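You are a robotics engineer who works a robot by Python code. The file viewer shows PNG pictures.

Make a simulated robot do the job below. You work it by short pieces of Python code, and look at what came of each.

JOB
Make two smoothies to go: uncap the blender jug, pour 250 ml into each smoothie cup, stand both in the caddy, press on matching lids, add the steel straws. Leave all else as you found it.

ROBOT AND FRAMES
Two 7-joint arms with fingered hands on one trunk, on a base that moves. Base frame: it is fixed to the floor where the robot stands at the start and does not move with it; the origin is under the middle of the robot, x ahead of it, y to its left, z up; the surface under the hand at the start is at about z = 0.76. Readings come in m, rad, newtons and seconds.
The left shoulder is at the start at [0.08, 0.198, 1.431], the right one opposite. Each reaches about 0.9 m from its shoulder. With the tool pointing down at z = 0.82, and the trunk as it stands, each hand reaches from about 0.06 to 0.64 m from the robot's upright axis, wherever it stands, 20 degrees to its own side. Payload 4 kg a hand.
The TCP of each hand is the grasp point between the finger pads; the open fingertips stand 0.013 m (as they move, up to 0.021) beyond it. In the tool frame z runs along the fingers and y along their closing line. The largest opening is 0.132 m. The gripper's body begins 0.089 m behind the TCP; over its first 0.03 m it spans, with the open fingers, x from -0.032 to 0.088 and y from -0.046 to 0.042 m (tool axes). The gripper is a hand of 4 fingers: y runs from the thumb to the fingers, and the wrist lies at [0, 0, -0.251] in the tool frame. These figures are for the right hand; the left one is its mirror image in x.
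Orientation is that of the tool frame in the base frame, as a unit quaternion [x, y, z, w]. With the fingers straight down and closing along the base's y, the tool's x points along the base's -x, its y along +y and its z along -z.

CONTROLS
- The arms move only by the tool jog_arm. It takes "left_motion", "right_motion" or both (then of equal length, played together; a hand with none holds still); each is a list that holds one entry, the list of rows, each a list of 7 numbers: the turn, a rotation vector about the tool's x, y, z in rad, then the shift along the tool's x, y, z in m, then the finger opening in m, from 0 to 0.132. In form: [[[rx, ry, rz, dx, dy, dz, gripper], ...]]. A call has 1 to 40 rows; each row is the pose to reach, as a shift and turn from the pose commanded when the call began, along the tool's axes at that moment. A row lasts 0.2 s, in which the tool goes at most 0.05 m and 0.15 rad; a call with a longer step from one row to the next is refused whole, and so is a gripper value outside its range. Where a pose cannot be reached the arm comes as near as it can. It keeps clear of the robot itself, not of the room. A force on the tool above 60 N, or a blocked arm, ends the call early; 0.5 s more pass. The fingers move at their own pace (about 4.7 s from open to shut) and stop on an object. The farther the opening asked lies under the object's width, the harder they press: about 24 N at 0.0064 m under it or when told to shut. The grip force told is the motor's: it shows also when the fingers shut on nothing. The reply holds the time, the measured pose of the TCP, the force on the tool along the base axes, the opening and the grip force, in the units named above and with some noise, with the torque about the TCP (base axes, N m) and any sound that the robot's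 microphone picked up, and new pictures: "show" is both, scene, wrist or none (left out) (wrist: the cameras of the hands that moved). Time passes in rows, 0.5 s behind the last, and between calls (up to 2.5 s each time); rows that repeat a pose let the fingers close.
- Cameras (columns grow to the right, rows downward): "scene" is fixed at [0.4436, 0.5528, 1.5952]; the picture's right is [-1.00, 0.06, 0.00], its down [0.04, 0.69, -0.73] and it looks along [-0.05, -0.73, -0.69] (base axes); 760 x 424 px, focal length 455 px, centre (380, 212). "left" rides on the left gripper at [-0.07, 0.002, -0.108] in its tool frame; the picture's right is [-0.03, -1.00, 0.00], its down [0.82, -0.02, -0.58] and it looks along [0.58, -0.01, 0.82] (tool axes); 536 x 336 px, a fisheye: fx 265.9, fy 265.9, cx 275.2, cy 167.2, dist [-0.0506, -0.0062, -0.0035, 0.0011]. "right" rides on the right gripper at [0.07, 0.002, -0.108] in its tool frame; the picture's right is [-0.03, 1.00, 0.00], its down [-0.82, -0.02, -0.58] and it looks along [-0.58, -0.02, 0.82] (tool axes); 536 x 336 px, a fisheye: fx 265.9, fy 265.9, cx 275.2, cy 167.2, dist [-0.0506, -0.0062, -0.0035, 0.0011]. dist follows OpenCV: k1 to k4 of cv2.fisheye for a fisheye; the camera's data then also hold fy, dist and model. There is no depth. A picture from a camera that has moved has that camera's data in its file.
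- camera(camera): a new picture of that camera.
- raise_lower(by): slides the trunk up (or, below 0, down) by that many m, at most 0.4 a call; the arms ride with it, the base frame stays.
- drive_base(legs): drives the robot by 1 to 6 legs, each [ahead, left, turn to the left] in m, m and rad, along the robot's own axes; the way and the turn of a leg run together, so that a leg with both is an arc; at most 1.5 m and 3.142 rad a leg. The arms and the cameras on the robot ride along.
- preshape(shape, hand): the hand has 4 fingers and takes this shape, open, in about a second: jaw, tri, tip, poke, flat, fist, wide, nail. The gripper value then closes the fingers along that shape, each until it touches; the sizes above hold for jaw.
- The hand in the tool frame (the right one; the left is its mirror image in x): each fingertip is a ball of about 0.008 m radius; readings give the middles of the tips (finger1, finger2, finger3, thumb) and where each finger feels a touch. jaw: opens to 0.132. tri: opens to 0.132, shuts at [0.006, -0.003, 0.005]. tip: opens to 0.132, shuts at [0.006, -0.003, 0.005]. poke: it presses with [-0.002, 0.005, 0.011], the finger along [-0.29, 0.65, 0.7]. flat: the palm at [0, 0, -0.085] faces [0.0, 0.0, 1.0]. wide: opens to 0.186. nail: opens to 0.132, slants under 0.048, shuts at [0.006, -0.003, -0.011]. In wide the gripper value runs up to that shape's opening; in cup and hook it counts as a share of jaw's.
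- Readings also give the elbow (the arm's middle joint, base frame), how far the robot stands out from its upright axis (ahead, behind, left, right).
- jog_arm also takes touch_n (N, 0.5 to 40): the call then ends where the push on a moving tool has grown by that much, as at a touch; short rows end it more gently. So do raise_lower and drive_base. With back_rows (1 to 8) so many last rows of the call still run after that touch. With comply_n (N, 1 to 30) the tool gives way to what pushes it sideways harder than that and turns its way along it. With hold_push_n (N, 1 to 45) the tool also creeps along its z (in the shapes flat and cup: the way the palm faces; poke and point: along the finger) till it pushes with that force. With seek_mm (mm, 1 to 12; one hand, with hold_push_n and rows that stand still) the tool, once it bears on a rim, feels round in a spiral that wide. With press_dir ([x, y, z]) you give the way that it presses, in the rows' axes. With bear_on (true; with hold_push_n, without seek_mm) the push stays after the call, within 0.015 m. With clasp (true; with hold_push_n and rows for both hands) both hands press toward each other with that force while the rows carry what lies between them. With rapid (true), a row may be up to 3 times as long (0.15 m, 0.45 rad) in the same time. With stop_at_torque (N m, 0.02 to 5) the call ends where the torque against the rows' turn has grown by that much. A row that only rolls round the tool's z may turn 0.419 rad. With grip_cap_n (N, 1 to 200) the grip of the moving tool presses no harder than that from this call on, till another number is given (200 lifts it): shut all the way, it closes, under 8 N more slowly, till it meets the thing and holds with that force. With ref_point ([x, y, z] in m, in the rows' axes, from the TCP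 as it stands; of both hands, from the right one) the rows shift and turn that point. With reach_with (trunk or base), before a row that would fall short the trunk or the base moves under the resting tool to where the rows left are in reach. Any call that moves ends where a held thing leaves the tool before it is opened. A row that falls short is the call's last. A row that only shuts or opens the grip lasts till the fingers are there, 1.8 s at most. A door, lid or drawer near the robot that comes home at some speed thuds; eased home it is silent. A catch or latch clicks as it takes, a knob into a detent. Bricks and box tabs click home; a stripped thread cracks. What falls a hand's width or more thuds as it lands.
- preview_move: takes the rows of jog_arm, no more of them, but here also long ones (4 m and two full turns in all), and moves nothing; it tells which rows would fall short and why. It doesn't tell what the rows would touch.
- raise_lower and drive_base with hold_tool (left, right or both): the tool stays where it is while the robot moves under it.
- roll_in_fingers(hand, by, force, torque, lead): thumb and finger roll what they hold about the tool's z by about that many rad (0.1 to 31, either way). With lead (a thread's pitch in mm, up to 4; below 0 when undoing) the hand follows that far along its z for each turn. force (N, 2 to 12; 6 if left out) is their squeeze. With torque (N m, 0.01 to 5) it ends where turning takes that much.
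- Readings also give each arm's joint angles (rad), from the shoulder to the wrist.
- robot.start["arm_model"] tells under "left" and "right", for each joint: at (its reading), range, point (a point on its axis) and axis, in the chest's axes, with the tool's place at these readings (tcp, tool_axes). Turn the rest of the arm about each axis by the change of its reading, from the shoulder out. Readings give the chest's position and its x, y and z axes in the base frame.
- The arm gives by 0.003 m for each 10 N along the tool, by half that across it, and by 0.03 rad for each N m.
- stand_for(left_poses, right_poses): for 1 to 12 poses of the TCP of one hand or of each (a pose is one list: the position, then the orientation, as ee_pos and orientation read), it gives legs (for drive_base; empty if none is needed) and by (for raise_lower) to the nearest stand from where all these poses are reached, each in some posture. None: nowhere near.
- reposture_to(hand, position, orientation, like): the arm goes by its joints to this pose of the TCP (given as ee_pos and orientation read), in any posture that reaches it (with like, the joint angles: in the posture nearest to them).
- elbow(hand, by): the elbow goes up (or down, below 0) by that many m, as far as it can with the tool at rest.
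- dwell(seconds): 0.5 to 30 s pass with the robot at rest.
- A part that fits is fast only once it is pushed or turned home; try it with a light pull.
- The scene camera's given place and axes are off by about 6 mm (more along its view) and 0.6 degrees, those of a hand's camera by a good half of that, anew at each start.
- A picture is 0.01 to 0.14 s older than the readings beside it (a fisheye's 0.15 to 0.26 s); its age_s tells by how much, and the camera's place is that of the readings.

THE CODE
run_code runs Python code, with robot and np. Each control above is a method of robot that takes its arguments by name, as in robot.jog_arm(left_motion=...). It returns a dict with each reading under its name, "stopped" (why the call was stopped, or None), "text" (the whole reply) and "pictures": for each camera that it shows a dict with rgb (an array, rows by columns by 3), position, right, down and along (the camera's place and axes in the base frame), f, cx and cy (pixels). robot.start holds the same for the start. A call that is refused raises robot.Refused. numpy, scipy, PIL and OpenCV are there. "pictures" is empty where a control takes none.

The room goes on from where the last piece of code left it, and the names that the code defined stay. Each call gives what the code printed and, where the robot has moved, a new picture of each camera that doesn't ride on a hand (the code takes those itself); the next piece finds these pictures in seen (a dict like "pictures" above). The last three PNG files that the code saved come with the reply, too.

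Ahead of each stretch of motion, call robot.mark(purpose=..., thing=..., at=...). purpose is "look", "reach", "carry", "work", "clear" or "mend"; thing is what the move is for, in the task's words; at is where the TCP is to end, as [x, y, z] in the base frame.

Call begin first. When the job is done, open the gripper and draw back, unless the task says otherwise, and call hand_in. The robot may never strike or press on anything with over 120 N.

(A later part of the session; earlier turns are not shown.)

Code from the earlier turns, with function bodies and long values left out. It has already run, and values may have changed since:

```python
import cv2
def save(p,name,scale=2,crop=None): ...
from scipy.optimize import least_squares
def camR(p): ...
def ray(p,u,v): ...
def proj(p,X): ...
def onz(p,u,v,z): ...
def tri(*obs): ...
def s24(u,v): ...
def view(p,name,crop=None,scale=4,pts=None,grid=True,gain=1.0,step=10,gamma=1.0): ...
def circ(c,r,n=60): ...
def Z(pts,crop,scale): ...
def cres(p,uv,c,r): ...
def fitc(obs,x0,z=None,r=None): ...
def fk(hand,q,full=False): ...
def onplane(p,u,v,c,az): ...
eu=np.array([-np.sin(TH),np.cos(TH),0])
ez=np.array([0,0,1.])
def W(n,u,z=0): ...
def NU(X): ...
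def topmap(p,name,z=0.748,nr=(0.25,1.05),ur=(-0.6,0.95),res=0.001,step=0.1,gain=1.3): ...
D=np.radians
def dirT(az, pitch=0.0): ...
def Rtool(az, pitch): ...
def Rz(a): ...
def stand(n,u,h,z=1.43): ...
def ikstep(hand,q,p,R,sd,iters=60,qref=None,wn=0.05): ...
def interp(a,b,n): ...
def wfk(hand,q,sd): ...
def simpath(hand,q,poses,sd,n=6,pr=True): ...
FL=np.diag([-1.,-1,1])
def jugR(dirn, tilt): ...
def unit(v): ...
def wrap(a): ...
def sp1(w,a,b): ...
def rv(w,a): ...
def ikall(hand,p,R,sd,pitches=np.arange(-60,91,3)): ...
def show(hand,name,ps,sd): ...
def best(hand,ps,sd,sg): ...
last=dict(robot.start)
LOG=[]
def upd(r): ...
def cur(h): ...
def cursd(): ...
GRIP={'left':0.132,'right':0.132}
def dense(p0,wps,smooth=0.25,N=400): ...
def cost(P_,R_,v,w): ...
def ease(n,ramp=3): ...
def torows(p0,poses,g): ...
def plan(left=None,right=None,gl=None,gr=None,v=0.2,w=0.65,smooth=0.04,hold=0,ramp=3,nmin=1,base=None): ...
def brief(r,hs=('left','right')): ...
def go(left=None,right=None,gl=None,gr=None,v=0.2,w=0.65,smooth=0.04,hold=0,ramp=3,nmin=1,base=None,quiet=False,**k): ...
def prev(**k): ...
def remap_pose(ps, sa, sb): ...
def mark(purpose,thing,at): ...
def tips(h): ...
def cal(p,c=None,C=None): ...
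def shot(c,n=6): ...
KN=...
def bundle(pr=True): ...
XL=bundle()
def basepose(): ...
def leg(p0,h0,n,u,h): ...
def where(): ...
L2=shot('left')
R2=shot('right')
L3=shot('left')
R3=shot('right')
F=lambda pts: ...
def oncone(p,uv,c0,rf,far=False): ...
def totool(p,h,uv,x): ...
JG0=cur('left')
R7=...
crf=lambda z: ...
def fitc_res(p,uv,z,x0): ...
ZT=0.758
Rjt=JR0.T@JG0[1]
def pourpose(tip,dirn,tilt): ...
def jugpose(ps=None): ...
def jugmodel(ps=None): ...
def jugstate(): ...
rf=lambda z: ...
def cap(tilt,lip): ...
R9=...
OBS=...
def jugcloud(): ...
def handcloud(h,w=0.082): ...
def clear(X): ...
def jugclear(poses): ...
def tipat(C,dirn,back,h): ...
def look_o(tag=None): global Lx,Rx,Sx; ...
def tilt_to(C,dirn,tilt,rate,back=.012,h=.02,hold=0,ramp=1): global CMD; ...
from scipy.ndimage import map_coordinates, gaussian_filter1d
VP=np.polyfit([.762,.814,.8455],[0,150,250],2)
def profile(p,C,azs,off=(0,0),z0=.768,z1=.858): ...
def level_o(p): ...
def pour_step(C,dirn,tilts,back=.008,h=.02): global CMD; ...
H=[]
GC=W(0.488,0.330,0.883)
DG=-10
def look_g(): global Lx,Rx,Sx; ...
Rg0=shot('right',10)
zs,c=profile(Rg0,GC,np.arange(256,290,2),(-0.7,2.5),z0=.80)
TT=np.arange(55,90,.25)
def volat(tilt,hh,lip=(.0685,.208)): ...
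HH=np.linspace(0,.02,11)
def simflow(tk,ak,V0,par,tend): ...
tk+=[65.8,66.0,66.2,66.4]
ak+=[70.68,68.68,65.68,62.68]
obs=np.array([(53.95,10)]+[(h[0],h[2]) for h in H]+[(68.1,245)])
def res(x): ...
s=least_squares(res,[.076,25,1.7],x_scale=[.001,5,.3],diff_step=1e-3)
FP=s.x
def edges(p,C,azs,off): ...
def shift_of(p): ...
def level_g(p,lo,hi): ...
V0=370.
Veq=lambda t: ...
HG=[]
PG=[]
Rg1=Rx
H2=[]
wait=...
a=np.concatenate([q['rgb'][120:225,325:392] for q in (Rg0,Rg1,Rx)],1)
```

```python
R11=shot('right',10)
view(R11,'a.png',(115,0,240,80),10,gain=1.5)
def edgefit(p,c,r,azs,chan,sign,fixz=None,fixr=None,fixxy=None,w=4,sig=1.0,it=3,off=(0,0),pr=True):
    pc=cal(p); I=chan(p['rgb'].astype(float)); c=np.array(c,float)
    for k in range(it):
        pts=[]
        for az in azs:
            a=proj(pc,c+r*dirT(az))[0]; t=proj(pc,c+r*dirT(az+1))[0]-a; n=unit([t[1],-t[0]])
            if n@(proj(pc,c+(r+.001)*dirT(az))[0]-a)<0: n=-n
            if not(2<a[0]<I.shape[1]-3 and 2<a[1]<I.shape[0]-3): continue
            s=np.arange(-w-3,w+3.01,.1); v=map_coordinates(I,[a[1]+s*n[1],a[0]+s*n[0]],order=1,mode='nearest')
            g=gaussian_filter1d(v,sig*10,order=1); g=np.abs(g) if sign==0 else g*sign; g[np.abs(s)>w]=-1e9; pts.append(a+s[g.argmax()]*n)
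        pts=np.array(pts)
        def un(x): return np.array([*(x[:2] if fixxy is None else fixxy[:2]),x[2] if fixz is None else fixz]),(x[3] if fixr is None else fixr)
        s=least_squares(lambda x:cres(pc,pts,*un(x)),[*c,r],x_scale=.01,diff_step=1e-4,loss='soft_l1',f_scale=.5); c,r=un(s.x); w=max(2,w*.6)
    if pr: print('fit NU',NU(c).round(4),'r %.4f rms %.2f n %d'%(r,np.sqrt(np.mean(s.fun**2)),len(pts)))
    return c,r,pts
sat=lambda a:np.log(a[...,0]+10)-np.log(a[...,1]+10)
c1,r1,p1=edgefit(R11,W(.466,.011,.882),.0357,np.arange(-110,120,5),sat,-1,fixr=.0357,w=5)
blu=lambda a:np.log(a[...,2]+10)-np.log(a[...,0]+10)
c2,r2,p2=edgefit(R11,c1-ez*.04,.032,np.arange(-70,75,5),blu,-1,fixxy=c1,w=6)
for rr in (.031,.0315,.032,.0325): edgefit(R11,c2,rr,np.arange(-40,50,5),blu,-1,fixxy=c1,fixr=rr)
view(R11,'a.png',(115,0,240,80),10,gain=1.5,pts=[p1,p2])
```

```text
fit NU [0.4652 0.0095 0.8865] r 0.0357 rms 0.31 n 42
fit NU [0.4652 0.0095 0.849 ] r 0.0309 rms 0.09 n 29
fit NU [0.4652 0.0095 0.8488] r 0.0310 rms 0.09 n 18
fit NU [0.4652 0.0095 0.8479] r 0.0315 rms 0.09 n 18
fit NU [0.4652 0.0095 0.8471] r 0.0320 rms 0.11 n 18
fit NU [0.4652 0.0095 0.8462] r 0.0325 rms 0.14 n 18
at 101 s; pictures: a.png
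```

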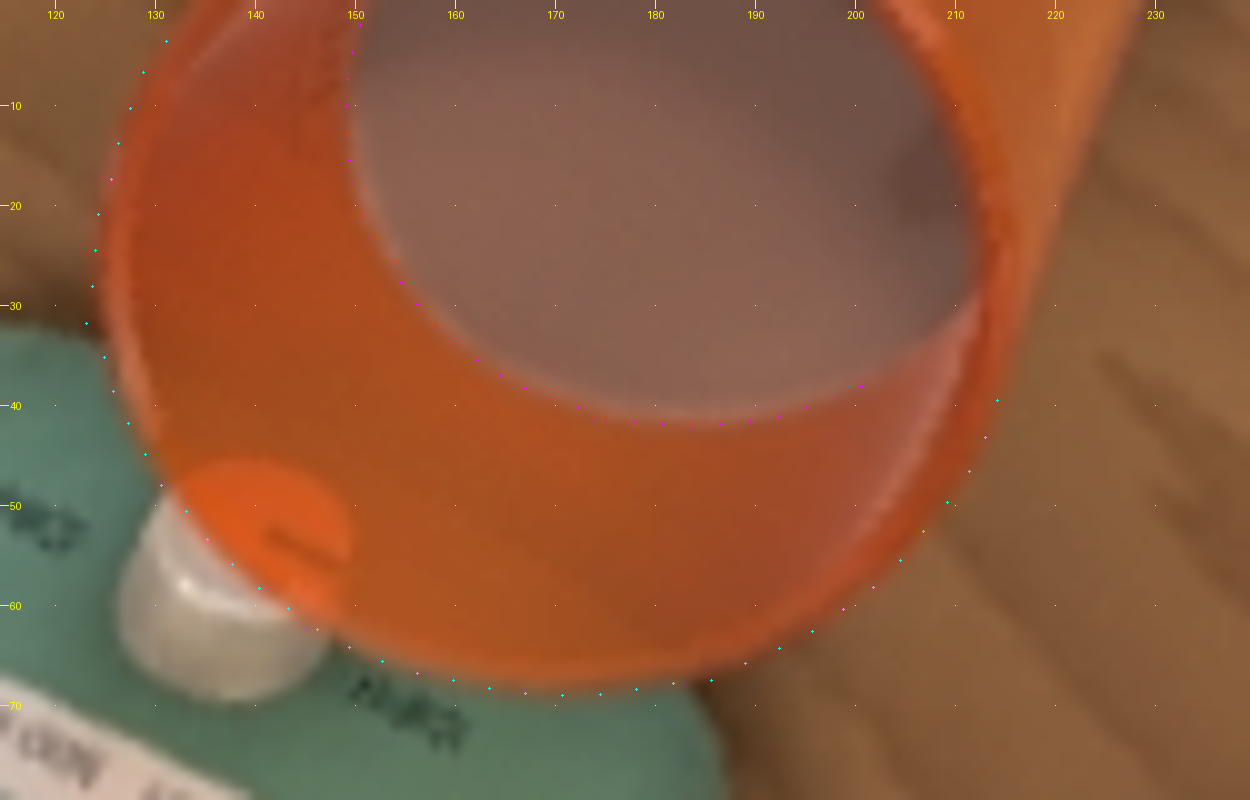

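```python
wp=[pourpose(tipat(GC,DG,.03,.06)+eu*.01,-7,52),(W(.345,.385,1.02),jugR(0,25)@Rjt),(W(.35,.39,1.05),jugR(10,0)@Rjt)]
args=dict(left=wp,v=0.12,w=0.45,ramp=3)
kw,PS=plan(**args); c=jugclear(PS['left']); print(c,len(PS['left'])); t=robot.preview_move(**kw)['text']; print(t)
def arc(lg,n=20):
    c,Rc=cursd(); out=[]
    for s in np.linspace(0,1,n):
        th=lg[2]*s+1e-9; V=np.array([[np.sin(th),-(1-np.cos(th))],[1-np.cos(th),np.sin(th)]])/th
        out.append((c+Rc@np.r_[V@np.array(lg[:2])*s,0],Rz(th)@Rc))
    return out
def handclear(h,poses,w=0.082,lim=0.06):
    cl=[clear(p+handcloud(h,w)@R.T) for p,R in poses]; return {k:round(float(min(c_[k] for c_ in cl)),3) for k in cl[0] if min(c_[k] for c_ in cl)<lim}
lg=leg(cursd()[0][:2],basepose()[1],0.235,-0.06,-14.5)
c2=jugclear([remap_pose(wp[-1],cursd(),s) for s in arc(lg)]); print(c2,handclear('right',[remap_pose(cur('right'),cursd(),s) for s in arc(lg)],.093))
simpath('left',np.array(last['left_joint angles']),wp,cursd())
if 'fall short' not in t and min(c.values())>0.015 and min(list(c2.values())+[1])>0.03:
    mark('carry','blender jug back to its place',JG0[0])
    r=go(**args)
    if not r['stopped']:
        R12=shot('right');L12=shot('left',3)
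        view(cal(R12),'a.png',(300,110,450,260),7,gain=1.4); view(cal(L12),'b.png',scale=2,step=50,gain=1.2)
        r=upd(robot.drive_base(legs=[lg])); brief(r); where()
```

```text
{'gcup': 0.022, 'caddy1': 0.04, 'caddy2': 0.037} 17
every row is in reach
left fingertips at the last pose, as now bent (base frame): [[0.399, 0.277, 1.03], [0.392, 0.269, 1.065], [0.527, 0.217, 1.066], [0.526, 0.226, 1.03]]
{'ocup': 0.032, 'gcup': 0.036, 'straw1': 0.024, 'straw2': 0.028, 'blender': 0.031} {}
l [0.33  0.365 0.955] q [-0.32 -0.22  0.61  1.03  2.3  -2.14 -1.68] err 0.000 0.000 elb [0.17 0.68 1.04] wr [0.45 0.59 0.95]
l [0.345 0.385 1.02 ] q [-0.25 -0.43  0.76  1.42  2.12 -2.06 -1.86] err 0.000 0.000 elb [0.13 0.7  1.04] wr [0.43 0.62 1.06]
l [0.35 0.39 1.05] q [-0.27 -0.61  0.77  1.78  1.79 -1.79 -2.17] err 0.000 0.000 elb [0.08 0.71 1.04] wr [0.36 0.63 1.12]
at 101 s; pictures: scene
```

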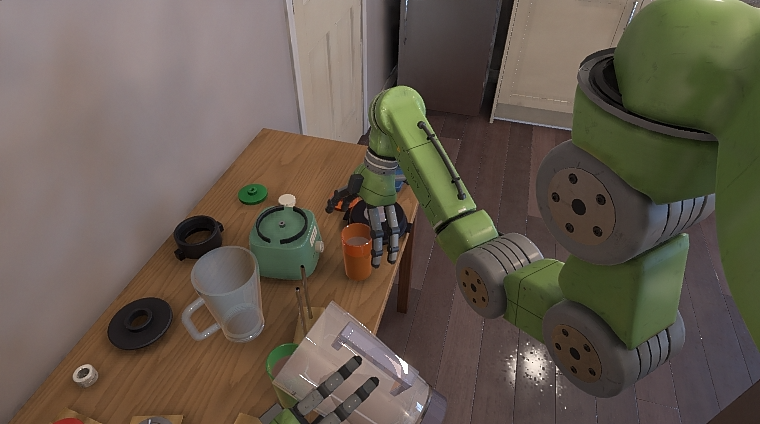

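```python
wp=[pourpose(tipat(GC,DG,.03,.06)+eu*.01,-7,52),(W(.33,.38,1.03),jugR(0,25)@Rjt),(W(.325,.385,1.08),jugR(4,0)@Rjt)]
args=dict(left=wp,v=0.12,w=0.45,ramp=3)
kw,PS=plan(**args); c=jugclear(PS['left']); print(c,len(PS['left'])); t=robot.preview_move(**kw)['text']; print(t)
c2=jugclear([remap_pose(wp[-1],cursd(),s) for s in arc(lg)]); print(c2)
if 'fall short' not in t and min(c.values())>0.015 and min(list(c2.values())+[1])>0.03:
    mark('carry','blender jug back to its place',JG0[0])
    r=go(**args)
    if not r['stopped']:
        R12=shot('right');L12=shot('left',3)
        view(cal(R12),'a.png',(300,110,450,260),7,gain=1.4); view(cal(L12),'b.png',scale=2,step=50,gain=1.2)
        r=upd(robot.drive_base(legs=[lg])); brief(r); where()
        R13=shot('right'); view(cal(R13),'c.png',scale=2.5,step=50,gain=1.2,pts=[np.array([XL['ohole'],XL['ghole'],XL['white']])])
```

```text
{'gcup': 0.022, 'caddy1': 0.04, 'caddy2': 0.037} 17
every row is in reach
left fingertips at the last pose, as now bent (base frame): [[0.377, 0.287, 1.06], [0.369, 0.28, 1.095], [0.498, 0.213, 1.096], [0.498, 0.222, 1.06]]
{'straw1': 0.051, 'straw2': 0.055}
t 104.6 stopped: None
  left NU [0.3254 0.3868 1.0794] w 0.1196 gf 23.8 F [0.0, 0.3, -9.6] T [0.02, -0.14, -0.03] q [-0.29 -0.63  0.85  1.78  1.88 -1.9  -2.07]
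  + left_touch [[-0.0178, 0.0623, 0.0038], [0.0187, 0.0646, 0.0015], [0.0191, -0.0631, -0.0327], [-0.019, -0.0663, -0.0052]]
  + left joints allow a turn about the tool's z of [1.047, -5.411]
  + stops so far 1
t 108.1 stopped: None
  left NU [ 0.4911 -0.2402  1.0804] w 0.1196 gf 24.6 F [0.1, -0.1, -8.8] T [-0.05, -0.06, -0.03] q [-0.29 -0.63  0.85  1.79  1.88 -1.91 -2.07]
  right NU [ 0.5232 -0.5577  0.9725] w 0.1536 gf 0.0 F [0.8, -1.0, -0.5] T [0.03, -0.01, 0.01] q [ 0.79 -0.33  1.24  1.11  1.52 -2.72 -1.9 ]
  + left_touch [[-0.0181, 0.0623, 0.0048], [0.0198, 0.0651, 0.001], [0.019, -0.063, -0.0329], [-0.019, -0.0666, -0.0053]]
  + stops so far 1
chest NU [ 0.237  -0.0491  1.3433] heading -15.0 [0.2071, -0.1281, -0.599]
at 108 s; pictures: scene, a.png, b.png, c.png
```

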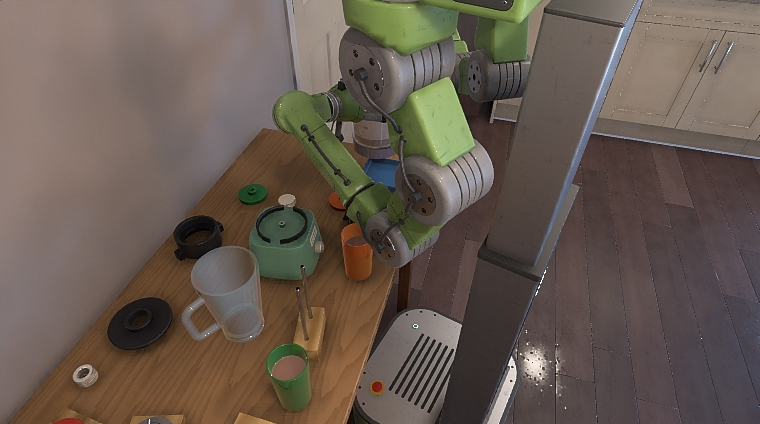

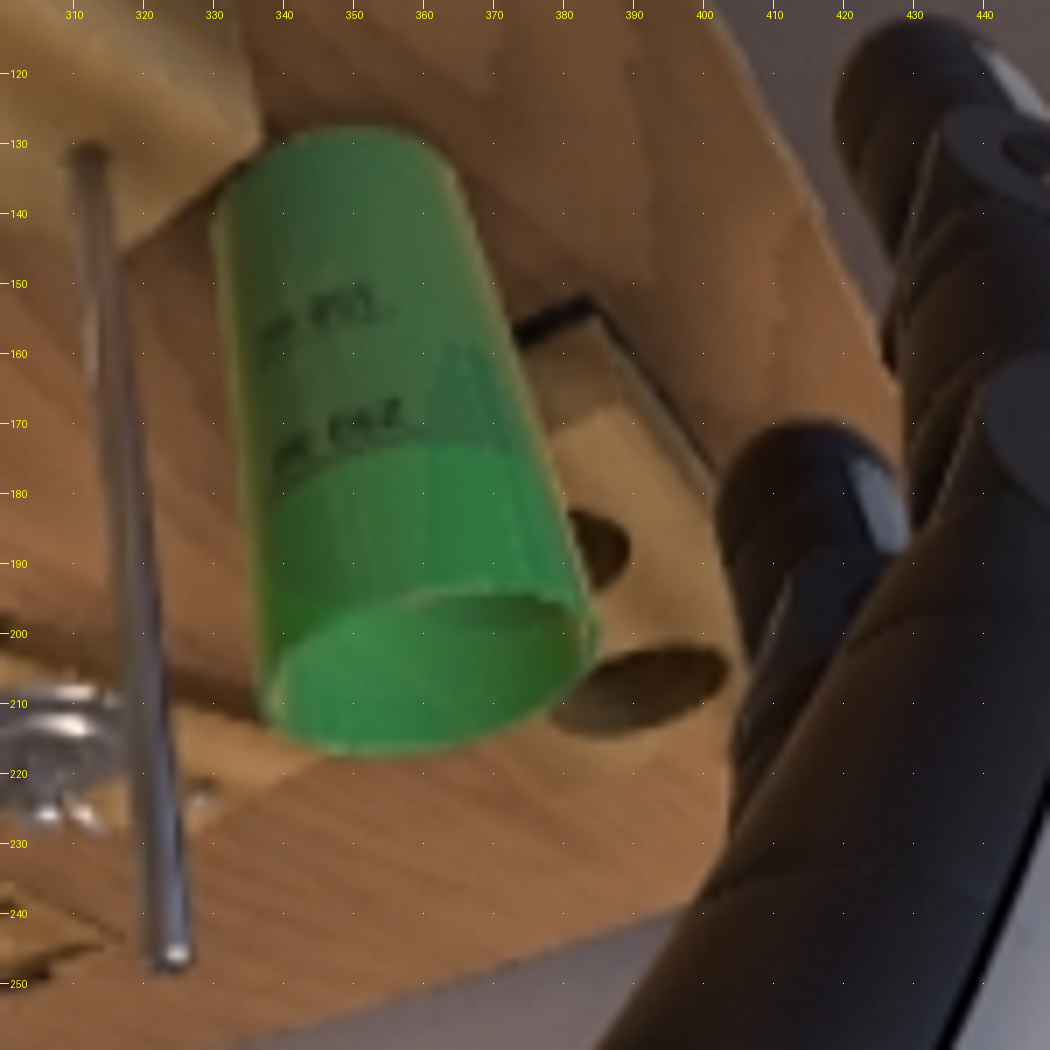

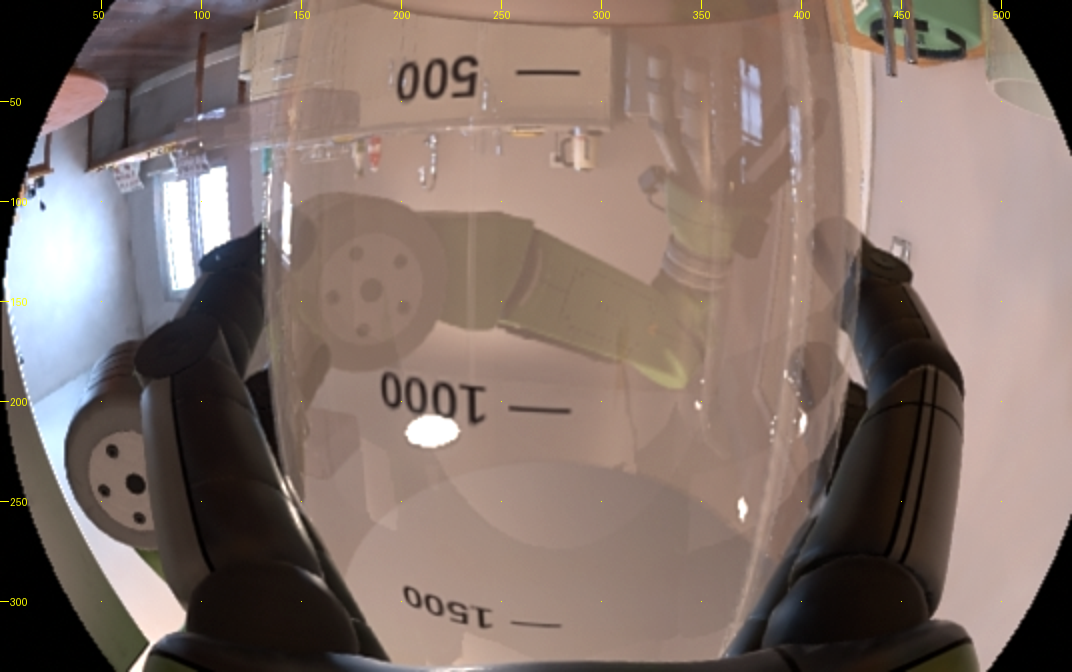

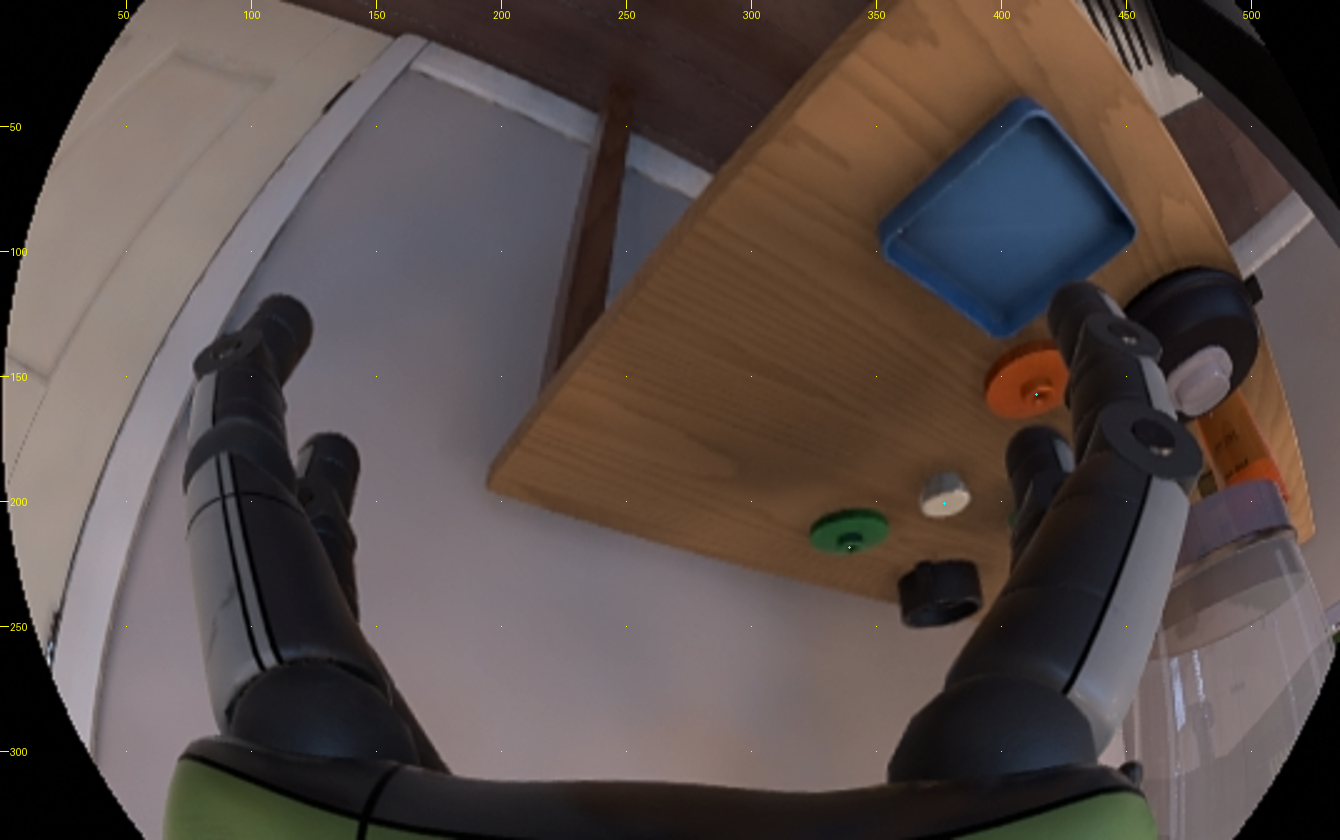

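```python
S13=shot('scene')
r=upd(robot.raise_lower(by=-0.075)); where()
wp=[(W(.70,-.335,1.0),JG0[1]),(JG0[0]+ez*.06,JG0[1]),(JG0[0]+ez*.012,JG0[1])]
args=dict(left=wp,v=0.15,w=0.4,ramp=3)
kw,PS=plan(**args); c=jugclear(PS['left']); print(c,len(PS['left'])); t=robot.preview_move(**kw)['text']; print(t)
simpath('left',np.array(last['left_joint angles']),PS['left'][::4],cursd(),n=3)
if 'fall short' not in t and min(v for k,v in c.items() if k!='table')>0.015:
    r=go(**args)
    if not r['stopped']:
        pL=cur('left'); r=go(left=[(pL[0]-ez*.022,pL[1])],v=0.015,ramp=1,touch_n=7)
        R14=shot('right'); view(cal(R14),'a.png',scale=2.5,step=50,gain=1.2,pts=jugmodel())
```

```text
chest NU [ 0.2379 -0.0513  1.2697] heading -15.0 [0.2071, -0.1282, -0.599]
{'knob': 0.047, 'table': 0.012} 16
every row is in reach
left fingertips at the last pose, as now bent (base frame): [[0.552, -0.565, 0.885], [0.543, -0.572, 0.92], [0.669, -0.644, 0.92], [0.67, -0.634, 0.884]]
l [ 0.499 -0.246  1.005] q [-0.29 -0.6   0.84  1.77  1.87 -1.89 -2.08] err 0.000 0.000 elb [0.35 0.13 0.98] wr [ 0.6  -0.02  1.07]
l [ 0.581 -0.282  1.003] q [-0.27 -0.35  0.81  1.55  1.8  -1.82 -2.1 ] err 0.000 0.000 elb [0.41 0.1  0.98] wr [ 0.66 -0.05  1.07]
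l [ 0.683 -0.327  1.   ] q [-0.26 -0.03  0.7   1.27  1.71 -1.68 -2.19] err 0.000 0.000 elb [0.48 0.06 0.99] wr [ 0.73 -0.09  1.07]
l [ 0.77  -0.363  0.946] q [-0.24  0.37  0.43  0.86  1.71 -1.56 -2.5 ] err 0.000 0.000 elb [0.55 0.02 1.02] wr [ 0.82 -0.13  1.02]
t 113.1 stopped: None
  left NU [ 0.773  -0.3645  0.905 ] w 0.1195 gf 24.5 F [0.7, 0.2, -8.6] T [-0.03, -0.09, 0.0] q [-0.24  0.43  0.33  0.79  1.73 -1.52 -2.64]
  + left_touch [[-0.0183, 0.0616, 0.0041], [0.0192, 0.0646, 0.0012], [0.019, -0.0628, -0.032], [-0.0196, -0.0657, -0.0043]]
  + left joints allow a turn about the tool's z of [0.349, -5.934]
  + stops so far 1
t 115.0 stopped: stopped in row 7 (left hand): the force on the tool changed by as much as was asked; the commanded pose now lies on the row's line, as far along as the tool got
  left NU [ 0.7722 -0.3653  0.8941] w 0.1195 gf 23.8 F [0.4, -1.1, -7.0] T [-0.14, -0.1, 0.0] q [-0.23  0.45  0.3   0.76  1.74 -1.51 -2.68]
  + left_touch [[-0.0178, 0.062, 0.0044], [0.0201, 0.0631, -0.0222], [0.0201, -0.0628, -0.0316], [-0.0182, -0.066, -0.005]]
  + left joints allow a turn about the tool's z of [0.349, -5.934]
  + stops so far 1
  + stopped in row 7 (left hand) the force on the tool changed by as much as was asked; the commanded pose now lies on the row's line, as far along as the tool got
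at 115 s; pictures: scene, a.png
```

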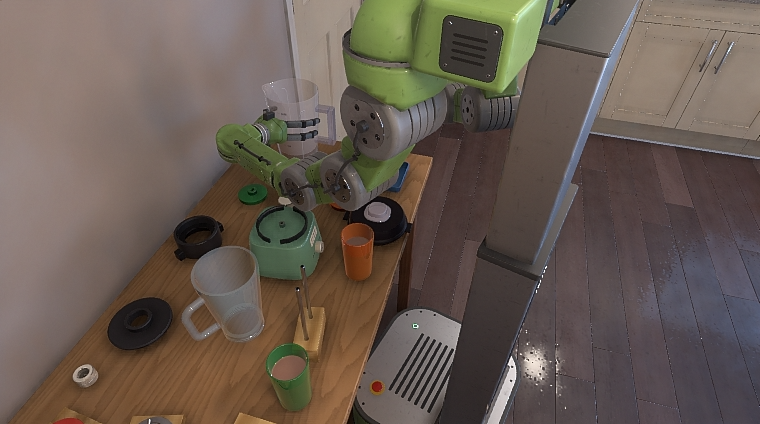

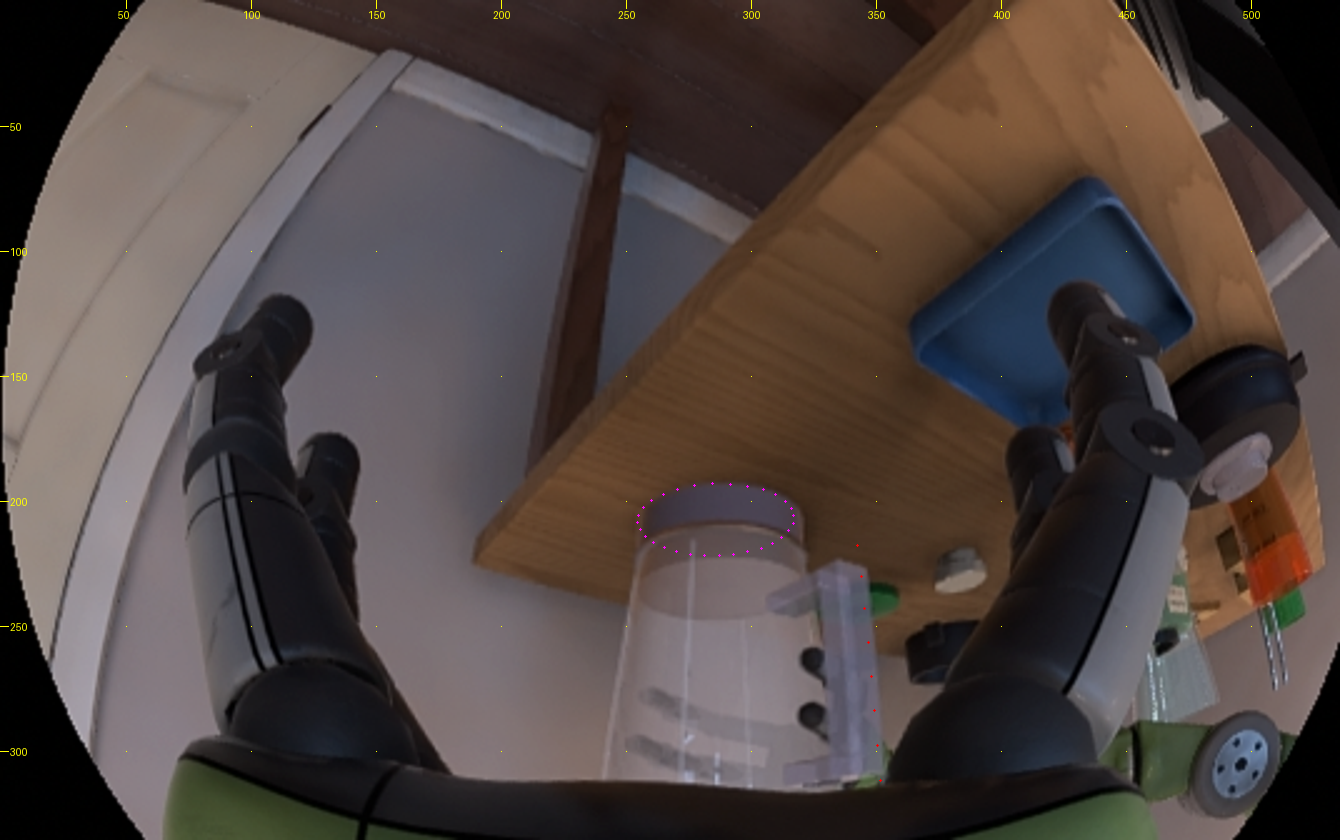

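```python
pL=cur('left'); GL=W(.828,-.170,ZT); RgG=Rtool(-95,90)@FL
OBS['jug']=(W(.773,-.366,.99),.073)
mark('clear','blender jug',pL[0]-.1*dirT(-101))
t1=(pL[0]-ez*.0015,pL[1])
r=upd(robot.jog_arm(left_motion=[torows(pL,[t1]*3,[.10,.10,.166])])); GRIP['left']=.166; brief(r,['left'])
pL=cur('left')
wp=[(pL[0]-.085*dirT(-101)+ez*.015,pL[1]),(W(.812,-.215,.895),Rtool(-98,50)@FL),(GL+ez*.075,RgG)]
args=dict(left=wp,v=0.16,w=0.6,gl=lambda s:.166 if s<.3 else .112)
kw,PS=plan(**args); t=robot.preview_move(**kw)['text']; print(t,handclear('left',PS['left'][6:],.09))
simpath('left',np.array(last['left_joint angles']),wp+[(GL+ez*.014,RgG)],cursd())
if 'fall short' not in t and last['left_width']>0.16:
    mark('reach','green lid',GL+ez*.014)
    r=go(**args)
    L15=shot('left'); R15=shot('right')
    view(cal(L15),'a.png',scale=2.5,step=50,gain=1.2,pts=[circ(GL+ez*.012,.042),XL['ghole']]); view(cal(R15),'b.png',scale=2.5,step=50,gain=1.3)
```

```text
t 117.0 stopped: None
  left NU [ 0.7711 -0.3643  0.8913] w 0.1671 gf 0.1 F [0.4, -0.1, -0.1] T [0.02, 0.01, -0.01] q [-0.23  0.46  0.29  0.75  1.74 -1.51 -2.69]
  + left_mean force [1.04, 0.66, -0.78]
  + right_mean force [-0.04, 0.06, -0.11]
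  + left joints allow a turn about the tool's z of [0.349, -5.934]
  + stops so far 1
every row is in reach
left fingertips at the last pose, as now bent (base frame): [[0.651, -0.38, 0.839], [0.636, -0.413, 0.839], [0.803, -0.488, 0.841], [0.817, -0.455, 0.84]] {'jug': 0.056}
l [ 0.787 -0.281  0.906] q [-0.07  0.34  0.39  0.86  1.83 -1.74 -2.56] err 0.000 0.000 elb [0.55 0.06 1.01] wr [ 0.84 -0.04  0.98]
l [ 0.812 -0.215  0.895] q [-0.09  0.27  0.62  0.98  1.38 -2.06 -2.09] err 0.000 0.000 elb [0.55 0.05 1.03] wr [ 0.83 -0.05  1.09]
l [ 0.828 -0.17   0.833] q [-0.3   0.49  0.5   0.78  0.79 -2.21 -1.89] err 0.000 0.000 elb [ 0.57 -0.01  1.06] wr [ 0.83 -0.17  1.08]
l [ 0.828 -0.17   0.772] q [-0.3   0.54  0.33  0.74  0.65 -1.98 -2.02] err 0.000 0.000 elb [ 0.57 -0.01  1.05] wr [ 0.83 -0.17  1.02]
t 120.7 stopped: None
  left NU [ 0.828  -0.1682  0.8346] w 0.1103 gf 0.0 F [0.5, -0.2, -0.5] T [-0.01, 0.02, 0.0] q [-0.3   0.48  0.51  0.78  0.79 -2.22 -1.88]
  + left joints allow a turn about the tool's z of [1.222, -5.061]
  + stops so far 1
at 121 s; pictures: scene, a.png, b.png
```

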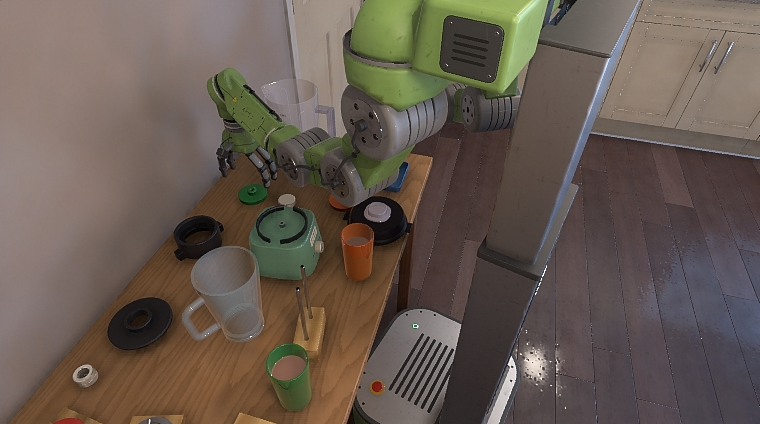

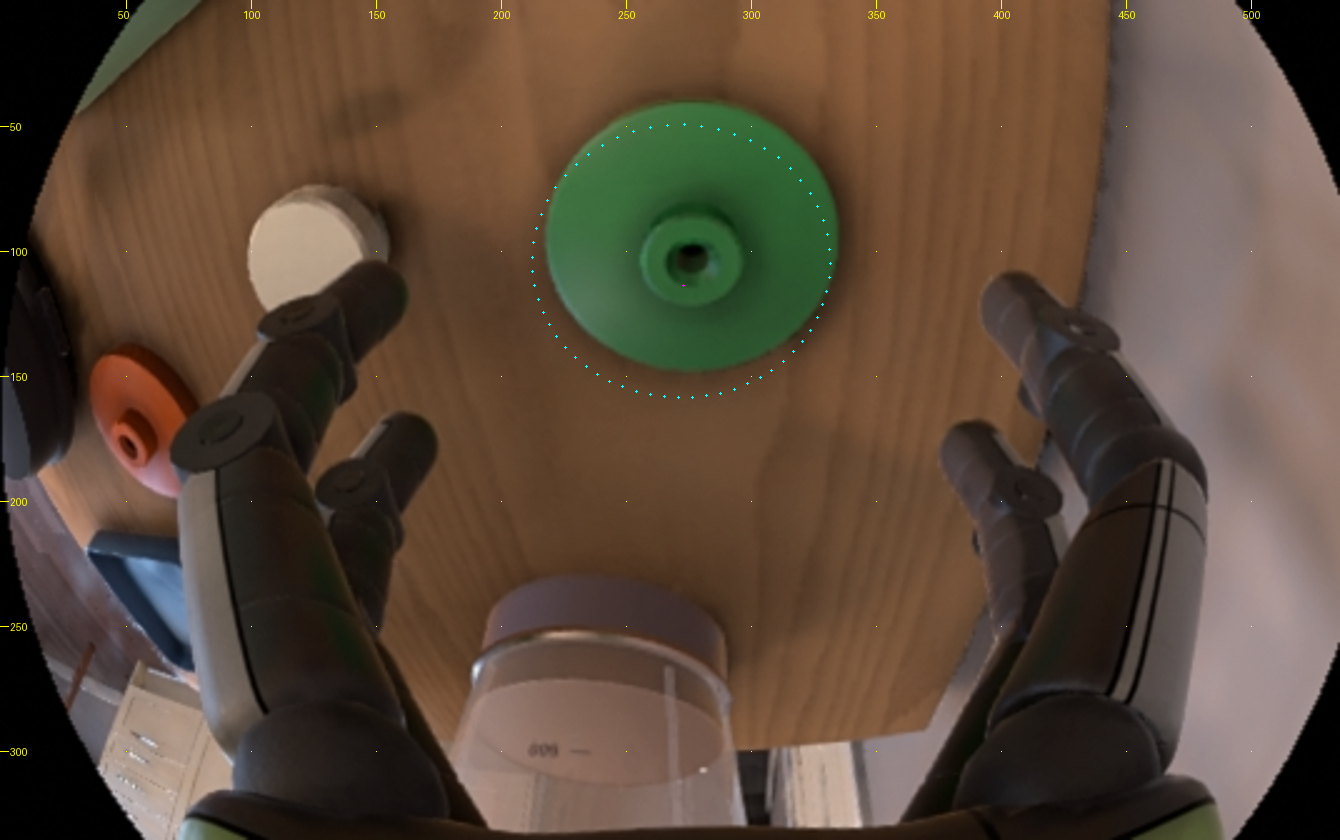

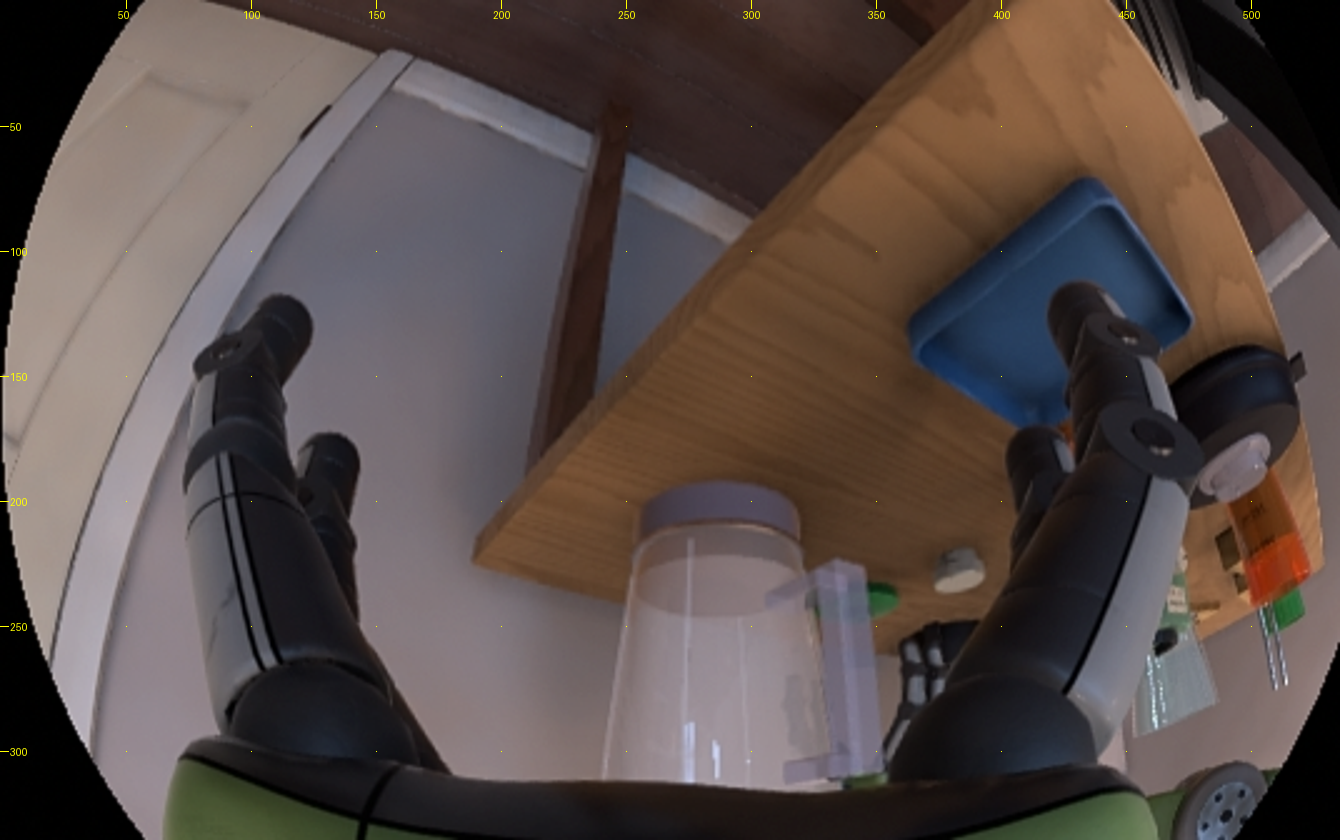

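```python
def ballfit(p,h,i,show=None):
    pc=cal(p); X=p['tips'][h][i]; P0,R_=p['pose'][h]; I=np.log(p['rgb'].astype(float).mean(2)+25)
    d=unit(X-pc['position']); ang=np.arcsin(.008/np.linalg.norm(X-pc['position']))
    yy=(R_.T@(X-P0))[1]; sl=np.clip((abs(yy)-.066)*22,-.3,.8)*np.sign(yy); fd=R_@np.array([0,np.sin(sl),np.cos(sl)])
    for it in range(3):
        e1=unit(fd-d*(d@fd)); e2=np.cross(d,e1); rays=[]
        for a in D(np.arange(-85,86,8)):
            e=e1*np.cos(a)+e2*np.sin(a); s=ang+np.arange(-90,91)*.1/266; uv=proj(pc,pc['position']+d*np.cos(s)[:,None]+e*np.sin(s)[:,None])
            g=gaussian_filter1d(map_coordinates(np.exp(I),[uv[:,1],uv[:,0]],order=1),8,order=1); w=(60,35,20)[it]; k=90-w+g[90-w:90+w].argmax(); rays.append(d*np.cos(s[k])+e*np.sin(s[k]))
        rays=np.array(rays)
        s=least_squares(lambda x:(np.arccos(rays@unit(d+x[0]*e1+x[1]*e2))-x[2])*266,[0,0,ang],loss='soft_l1',f_scale=.3); d=unit(d+s.x[0]*e1+s.x[1]*e2); ang=s.x[2]
    uv=proj(pc,pc['position']+d)[0]
    return uv,np.sin(ang)*np.linalg.norm(X-pc['position']),np.median(np.abs(s.fun)),uv-proj(pc,X)[0]
KN=KN[:9]
for nm,p,h in (('L2',L2,'left'),('L3',L3,'left'),('L15',L15,'left'),('R2',R2,'right'),('R3',R3,'right'),('R13',R13,'right')):
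    for i in range(4):
        uv,rr,e,dd=ballfit(p,h,i); ok=e<.25 and .007<rr<.009
        print(nm,i,uv.round(1),round(rr,4),round(e,2),dd.round(1),ok)
        if ok: KN.append((p,tuple(uv),p['tips'][h][i],1.3))
XLold=dict(XL); XL=bundle()
a=np.concatenate([R9['rgb'][125:175,205:260],R9['rgb'][180:230,155:210],R13['rgb'][188:238,312:367],R7['rgb'][268:318,258:313]],1); view(a,'a.png',scale=8,grid=False,gain=1.7)
view(L15,'b.png',(20,125,95,210),10,gain=1.6)
```

```text
L2 0 [130.7 120. ] 0.008 0.09 [0.8 2.7] True
L2 1 [145.6 178.7] 0.0085 0.09 [0.1 5.5] True
L2 2 [402.2 186.7] 0.011 0.49 [4. 8.] False
L2 3 [421.2 124.7] 0.008 0.08 [6.3 0.7] True
L3 0 [ 74.7 141.5] 0.0087 0.27 [-3.6  5. ] False
L3 1 [ 98.5 188. ] 0.0037 0.43 [-0.3 -4.7] False
L3 2 [451.2 194.5] 0.005 0.53 [ 4.9 -3. ] False
L3 3 [474.3 148.3] 0.0087 0.24 [7.  2.7] True
L15 0 [147.5 119.3] 0.008 0.2 [ 1.  -0.2] True
L15 1 [161.8 178. ] 0.0077 0.01 [3.2 1.6] True
L15 2 [388.8 180.9] 0.0078 0.14 [6.5 0.3] True
L15 3 [405.7 132.6] 0.012 0.79 [7.8 9.1] False
R2 0 [410.5 118.7] 0.0072 0.34 [-3.  -6.1] False
R2 1 [397.  177.3] 0.0083 0.14 [-2.1 -1.1] True
R2 2 [147.7 180.3] 0.0084 0.19 [-2.4 -2.1] True
R2 3 [130.3 125.6] 0.0084 0.27 [-2.9 -1.6] False
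R3 0 [471.3 126.3] 0.0043 0.91 [  3.3 -11.6] False
R3 1 [398.3 261.1] 0.0557 1.11 [-49.9  69.7] False
R3 2 [112.1 195.3] 0.0095 0.3 [ 3.9 -1.2] False
R3 3 [ 87.3 144. ] 0.0088 0.29 [ 3.9 -1.8] False
R13 0 [431.3 126.5] 0.0071 0.22 [ 0.2 -2.7] True
R13 1 [413.5 181.8] 0.0071 0.21 [-2.  -1.8] True
R13 2 [131.  186.2] 0.0084 0.16 [-0.6  0.2] True
R13 3 [111.7 131.6] 0.0076 0.18 [-1.3 -0.2] True
{'scene': array([-0.0012, -0.0068,  0.0015,  0.0032,  0.0086, -0.0056]), 'left': array([-0.001 , -0.0008,  0.0033, -0.0018,  0.0018,  0.0015]), 'right': array([ 0.0008,  0.0007, -0.0007, -0.0017, -0.001 , -0.0051])}
[-0.3 -0.4  0.7 -0.3 -1.2 -0.2  0.6 -0.9 -0.4  0.5  1.4  0.3  0.1  0.5  1.5  0.3  1.1  1.1 -0.1 -1.3  0.9 -2.5  0.3  0.4 -0.5 -0.8  0.1  1.  -1.2
  0.6 -0.5  1.2  0.6 -0.1  0.7  0.8 -1.2  0.8  0.6  0.4 -0.7 -0.9 -0.1 -0.6 -0.1 -0.1  0.1 -0.1  0.2  0.4  0.2  0.3 -0.8  0.2 -0.2 -0.2  0.2 -0.4
 -0.2 -0.2  0.3 -0.5  0.1  0.  -0.1  0.1  0.   0.  -0.   0.  -0.  -0.   0.1 -0.2  0.3  0.5 -0.4  0.7 -0.1 -0.2  0.2 -0.3  0.1  0.   0.   0.1]
ohole [ 0.4753 -0.394   0.7826] [ 0.5788 -0.2148  0.7826]
ghole [ 0.7264 -0.4318  0.7844] [ 0.8283 -0.1675  0.7844]
straw1 [0.5436 0.0061 0.9642] [0.511  0.1854 0.9642]
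straw2 [0.5491 0.0564 0.9641] [0.4996 0.2347 0.9641]
sb1 [0.5434 0.0069 0.8048] [0.5106 0.1861 0.8048]
sb2 [0.5494 0.0565 0.805 ] [0.4999 0.2349 0.805 ]
nut [0.9664 0.0906 0.7828] [0.8821 0.4049 0.7828]
white [ 0.6265 -0.3851  0.786 ] [ 0.7185 -0.1564  0.786 ]
drive [ 0.6118 -0.2012  0.8728] [0.6439 0.0123 0.8728]
corner [ 0.1963 -0.5909  0.756 ] [ 0.3805 -0.4928  0.756 ]
at 121 s; pictures: a.png, b.png
```

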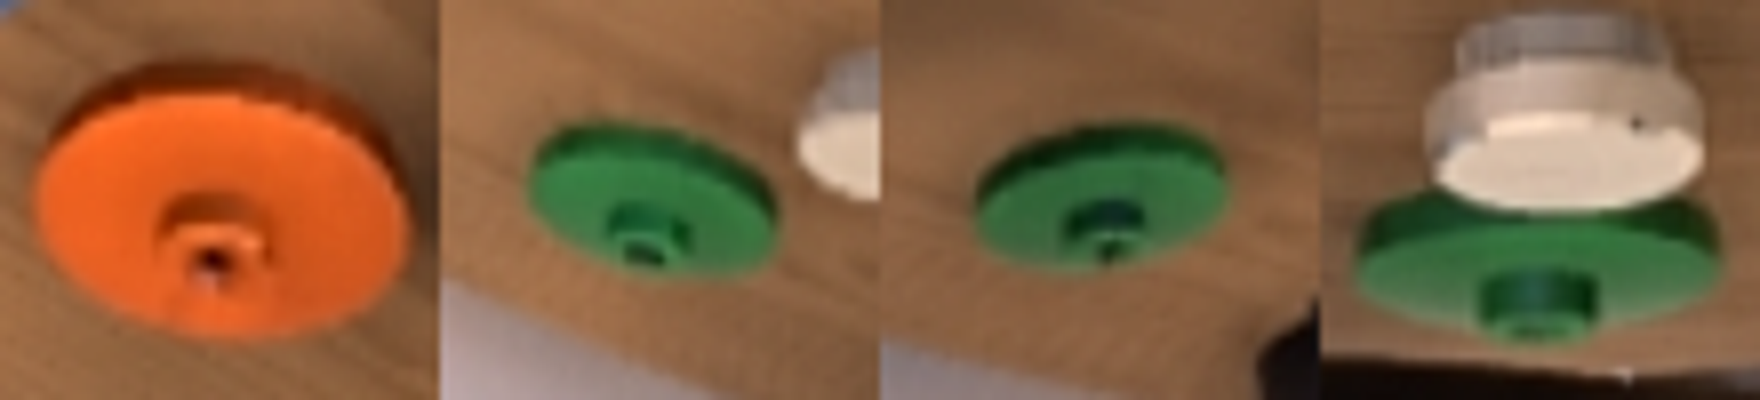

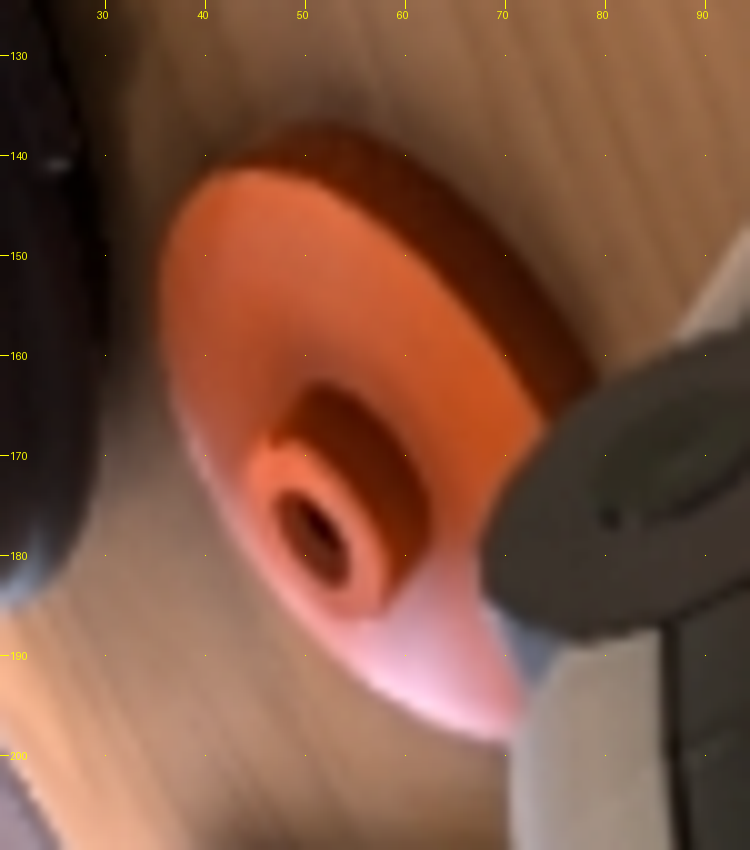

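```python
grn=lambda a:np.log(a[...,1]+10)-np.log(a[...,0]+10)
for z in (.768,.771,.774): c,rl,pp=edgefit(L15,W(.829,-.165,z),.04,np.arange(0,360,8),grn,-1,fixz=z,w=8)
c,rl,pp=edgefit(L15,W(.829,-.165,.771),.04,np.arange(0,360,8),grn,-1,fixz=.771,w=8)
print(tri((cal(L15),*F([(691,262)])[0]),(cal(R13),340.3,218.3)),NU(tri((cal(L15),*F([(691,262)])[0]),(cal(R13),340.3,218.3))[0]))
print(NU(tri((cal(L15),50.8,178.3),(cal(R13),*F([(1039,397)])[0]))[0]),last['left_fingertips'])
GLc=c.copy(); GLc[2]=0
r=go(left=[(GLc+ez*.80,RgG),(GLc+ez*.786,RgG)],v=0.08,gl=.10,smooth=.01)
L16=shot('left'); c,rl,pp=edgefit(L16,GLc+ez*.771,rl,np.arange(0,360,8),grn,-1,fixz=.771,w=8)
edgefit(L16,GLc+ez*.774,rl,np.arange(0,360,8),grn,-1,fixz=.774,w=8)
view(cal(L16),'a.png',scale=2.5,step=50,gain=1.2,pts=[pp,L16['tips']['left']]); print(last['left_fingertips'])
```

```text
fit NU [ 0.8292 -0.1626  0.768 ] r 0.0403 rms 0.24 n 45
fit NU [ 0.8292 -0.1615  0.771 ] r 0.0396 rms 0.23 n 45
fit NU [ 0.8293 -0.1604  0.774 ] r 0.0389 rms 0.22 n 45
fit NU [ 0.8292 -0.1615  0.771 ] r 0.0396 rms 0.23 n 45
(array([ 0.7291, -0.4273,  0.7824]), [array([0.8, 0.5]), array([ 0.2, -0.1])]) [ 0.8293 -0.1623  0.7824]
[ 0.5794 -0.2107  0.7819] [[-0.018, 0.0629, 0.0052], [0.0181, 0.0639, 0.0053], [0.0176, -0.0643, 0.0047], [-0.0186, -0.0641, 0.0051]]
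t 122.3 stopped: None
  left NU [ 0.8307 -0.1627  0.786 ] w 0.097 gf 0.0 F [0.2, 0.2, 0.6] T [-0.02, -0.01, 0.0] q [-0.28  0.5   0.39  0.78  0.68 -2.04 -2.  ]
  + left joints allow a turn about the tool's z of [1.047, -5.061]
  + stops so far 1
fit NU [ 0.8281 -0.166   0.771 ] r 0.0402 rms 0.38 n 45
fit NU [ 0.8282 -0.1642  0.774 ] r 0.0392 rms 0.38 n 45
[[-0.0174, 0.0579, 0.0051], [0.0183, 0.0575, 0.0049], [0.0179, -0.0584, 0.0049], [-0.0184, -0.0582, 0.0059]]
at 122 s; pictures: scene, a.png
```

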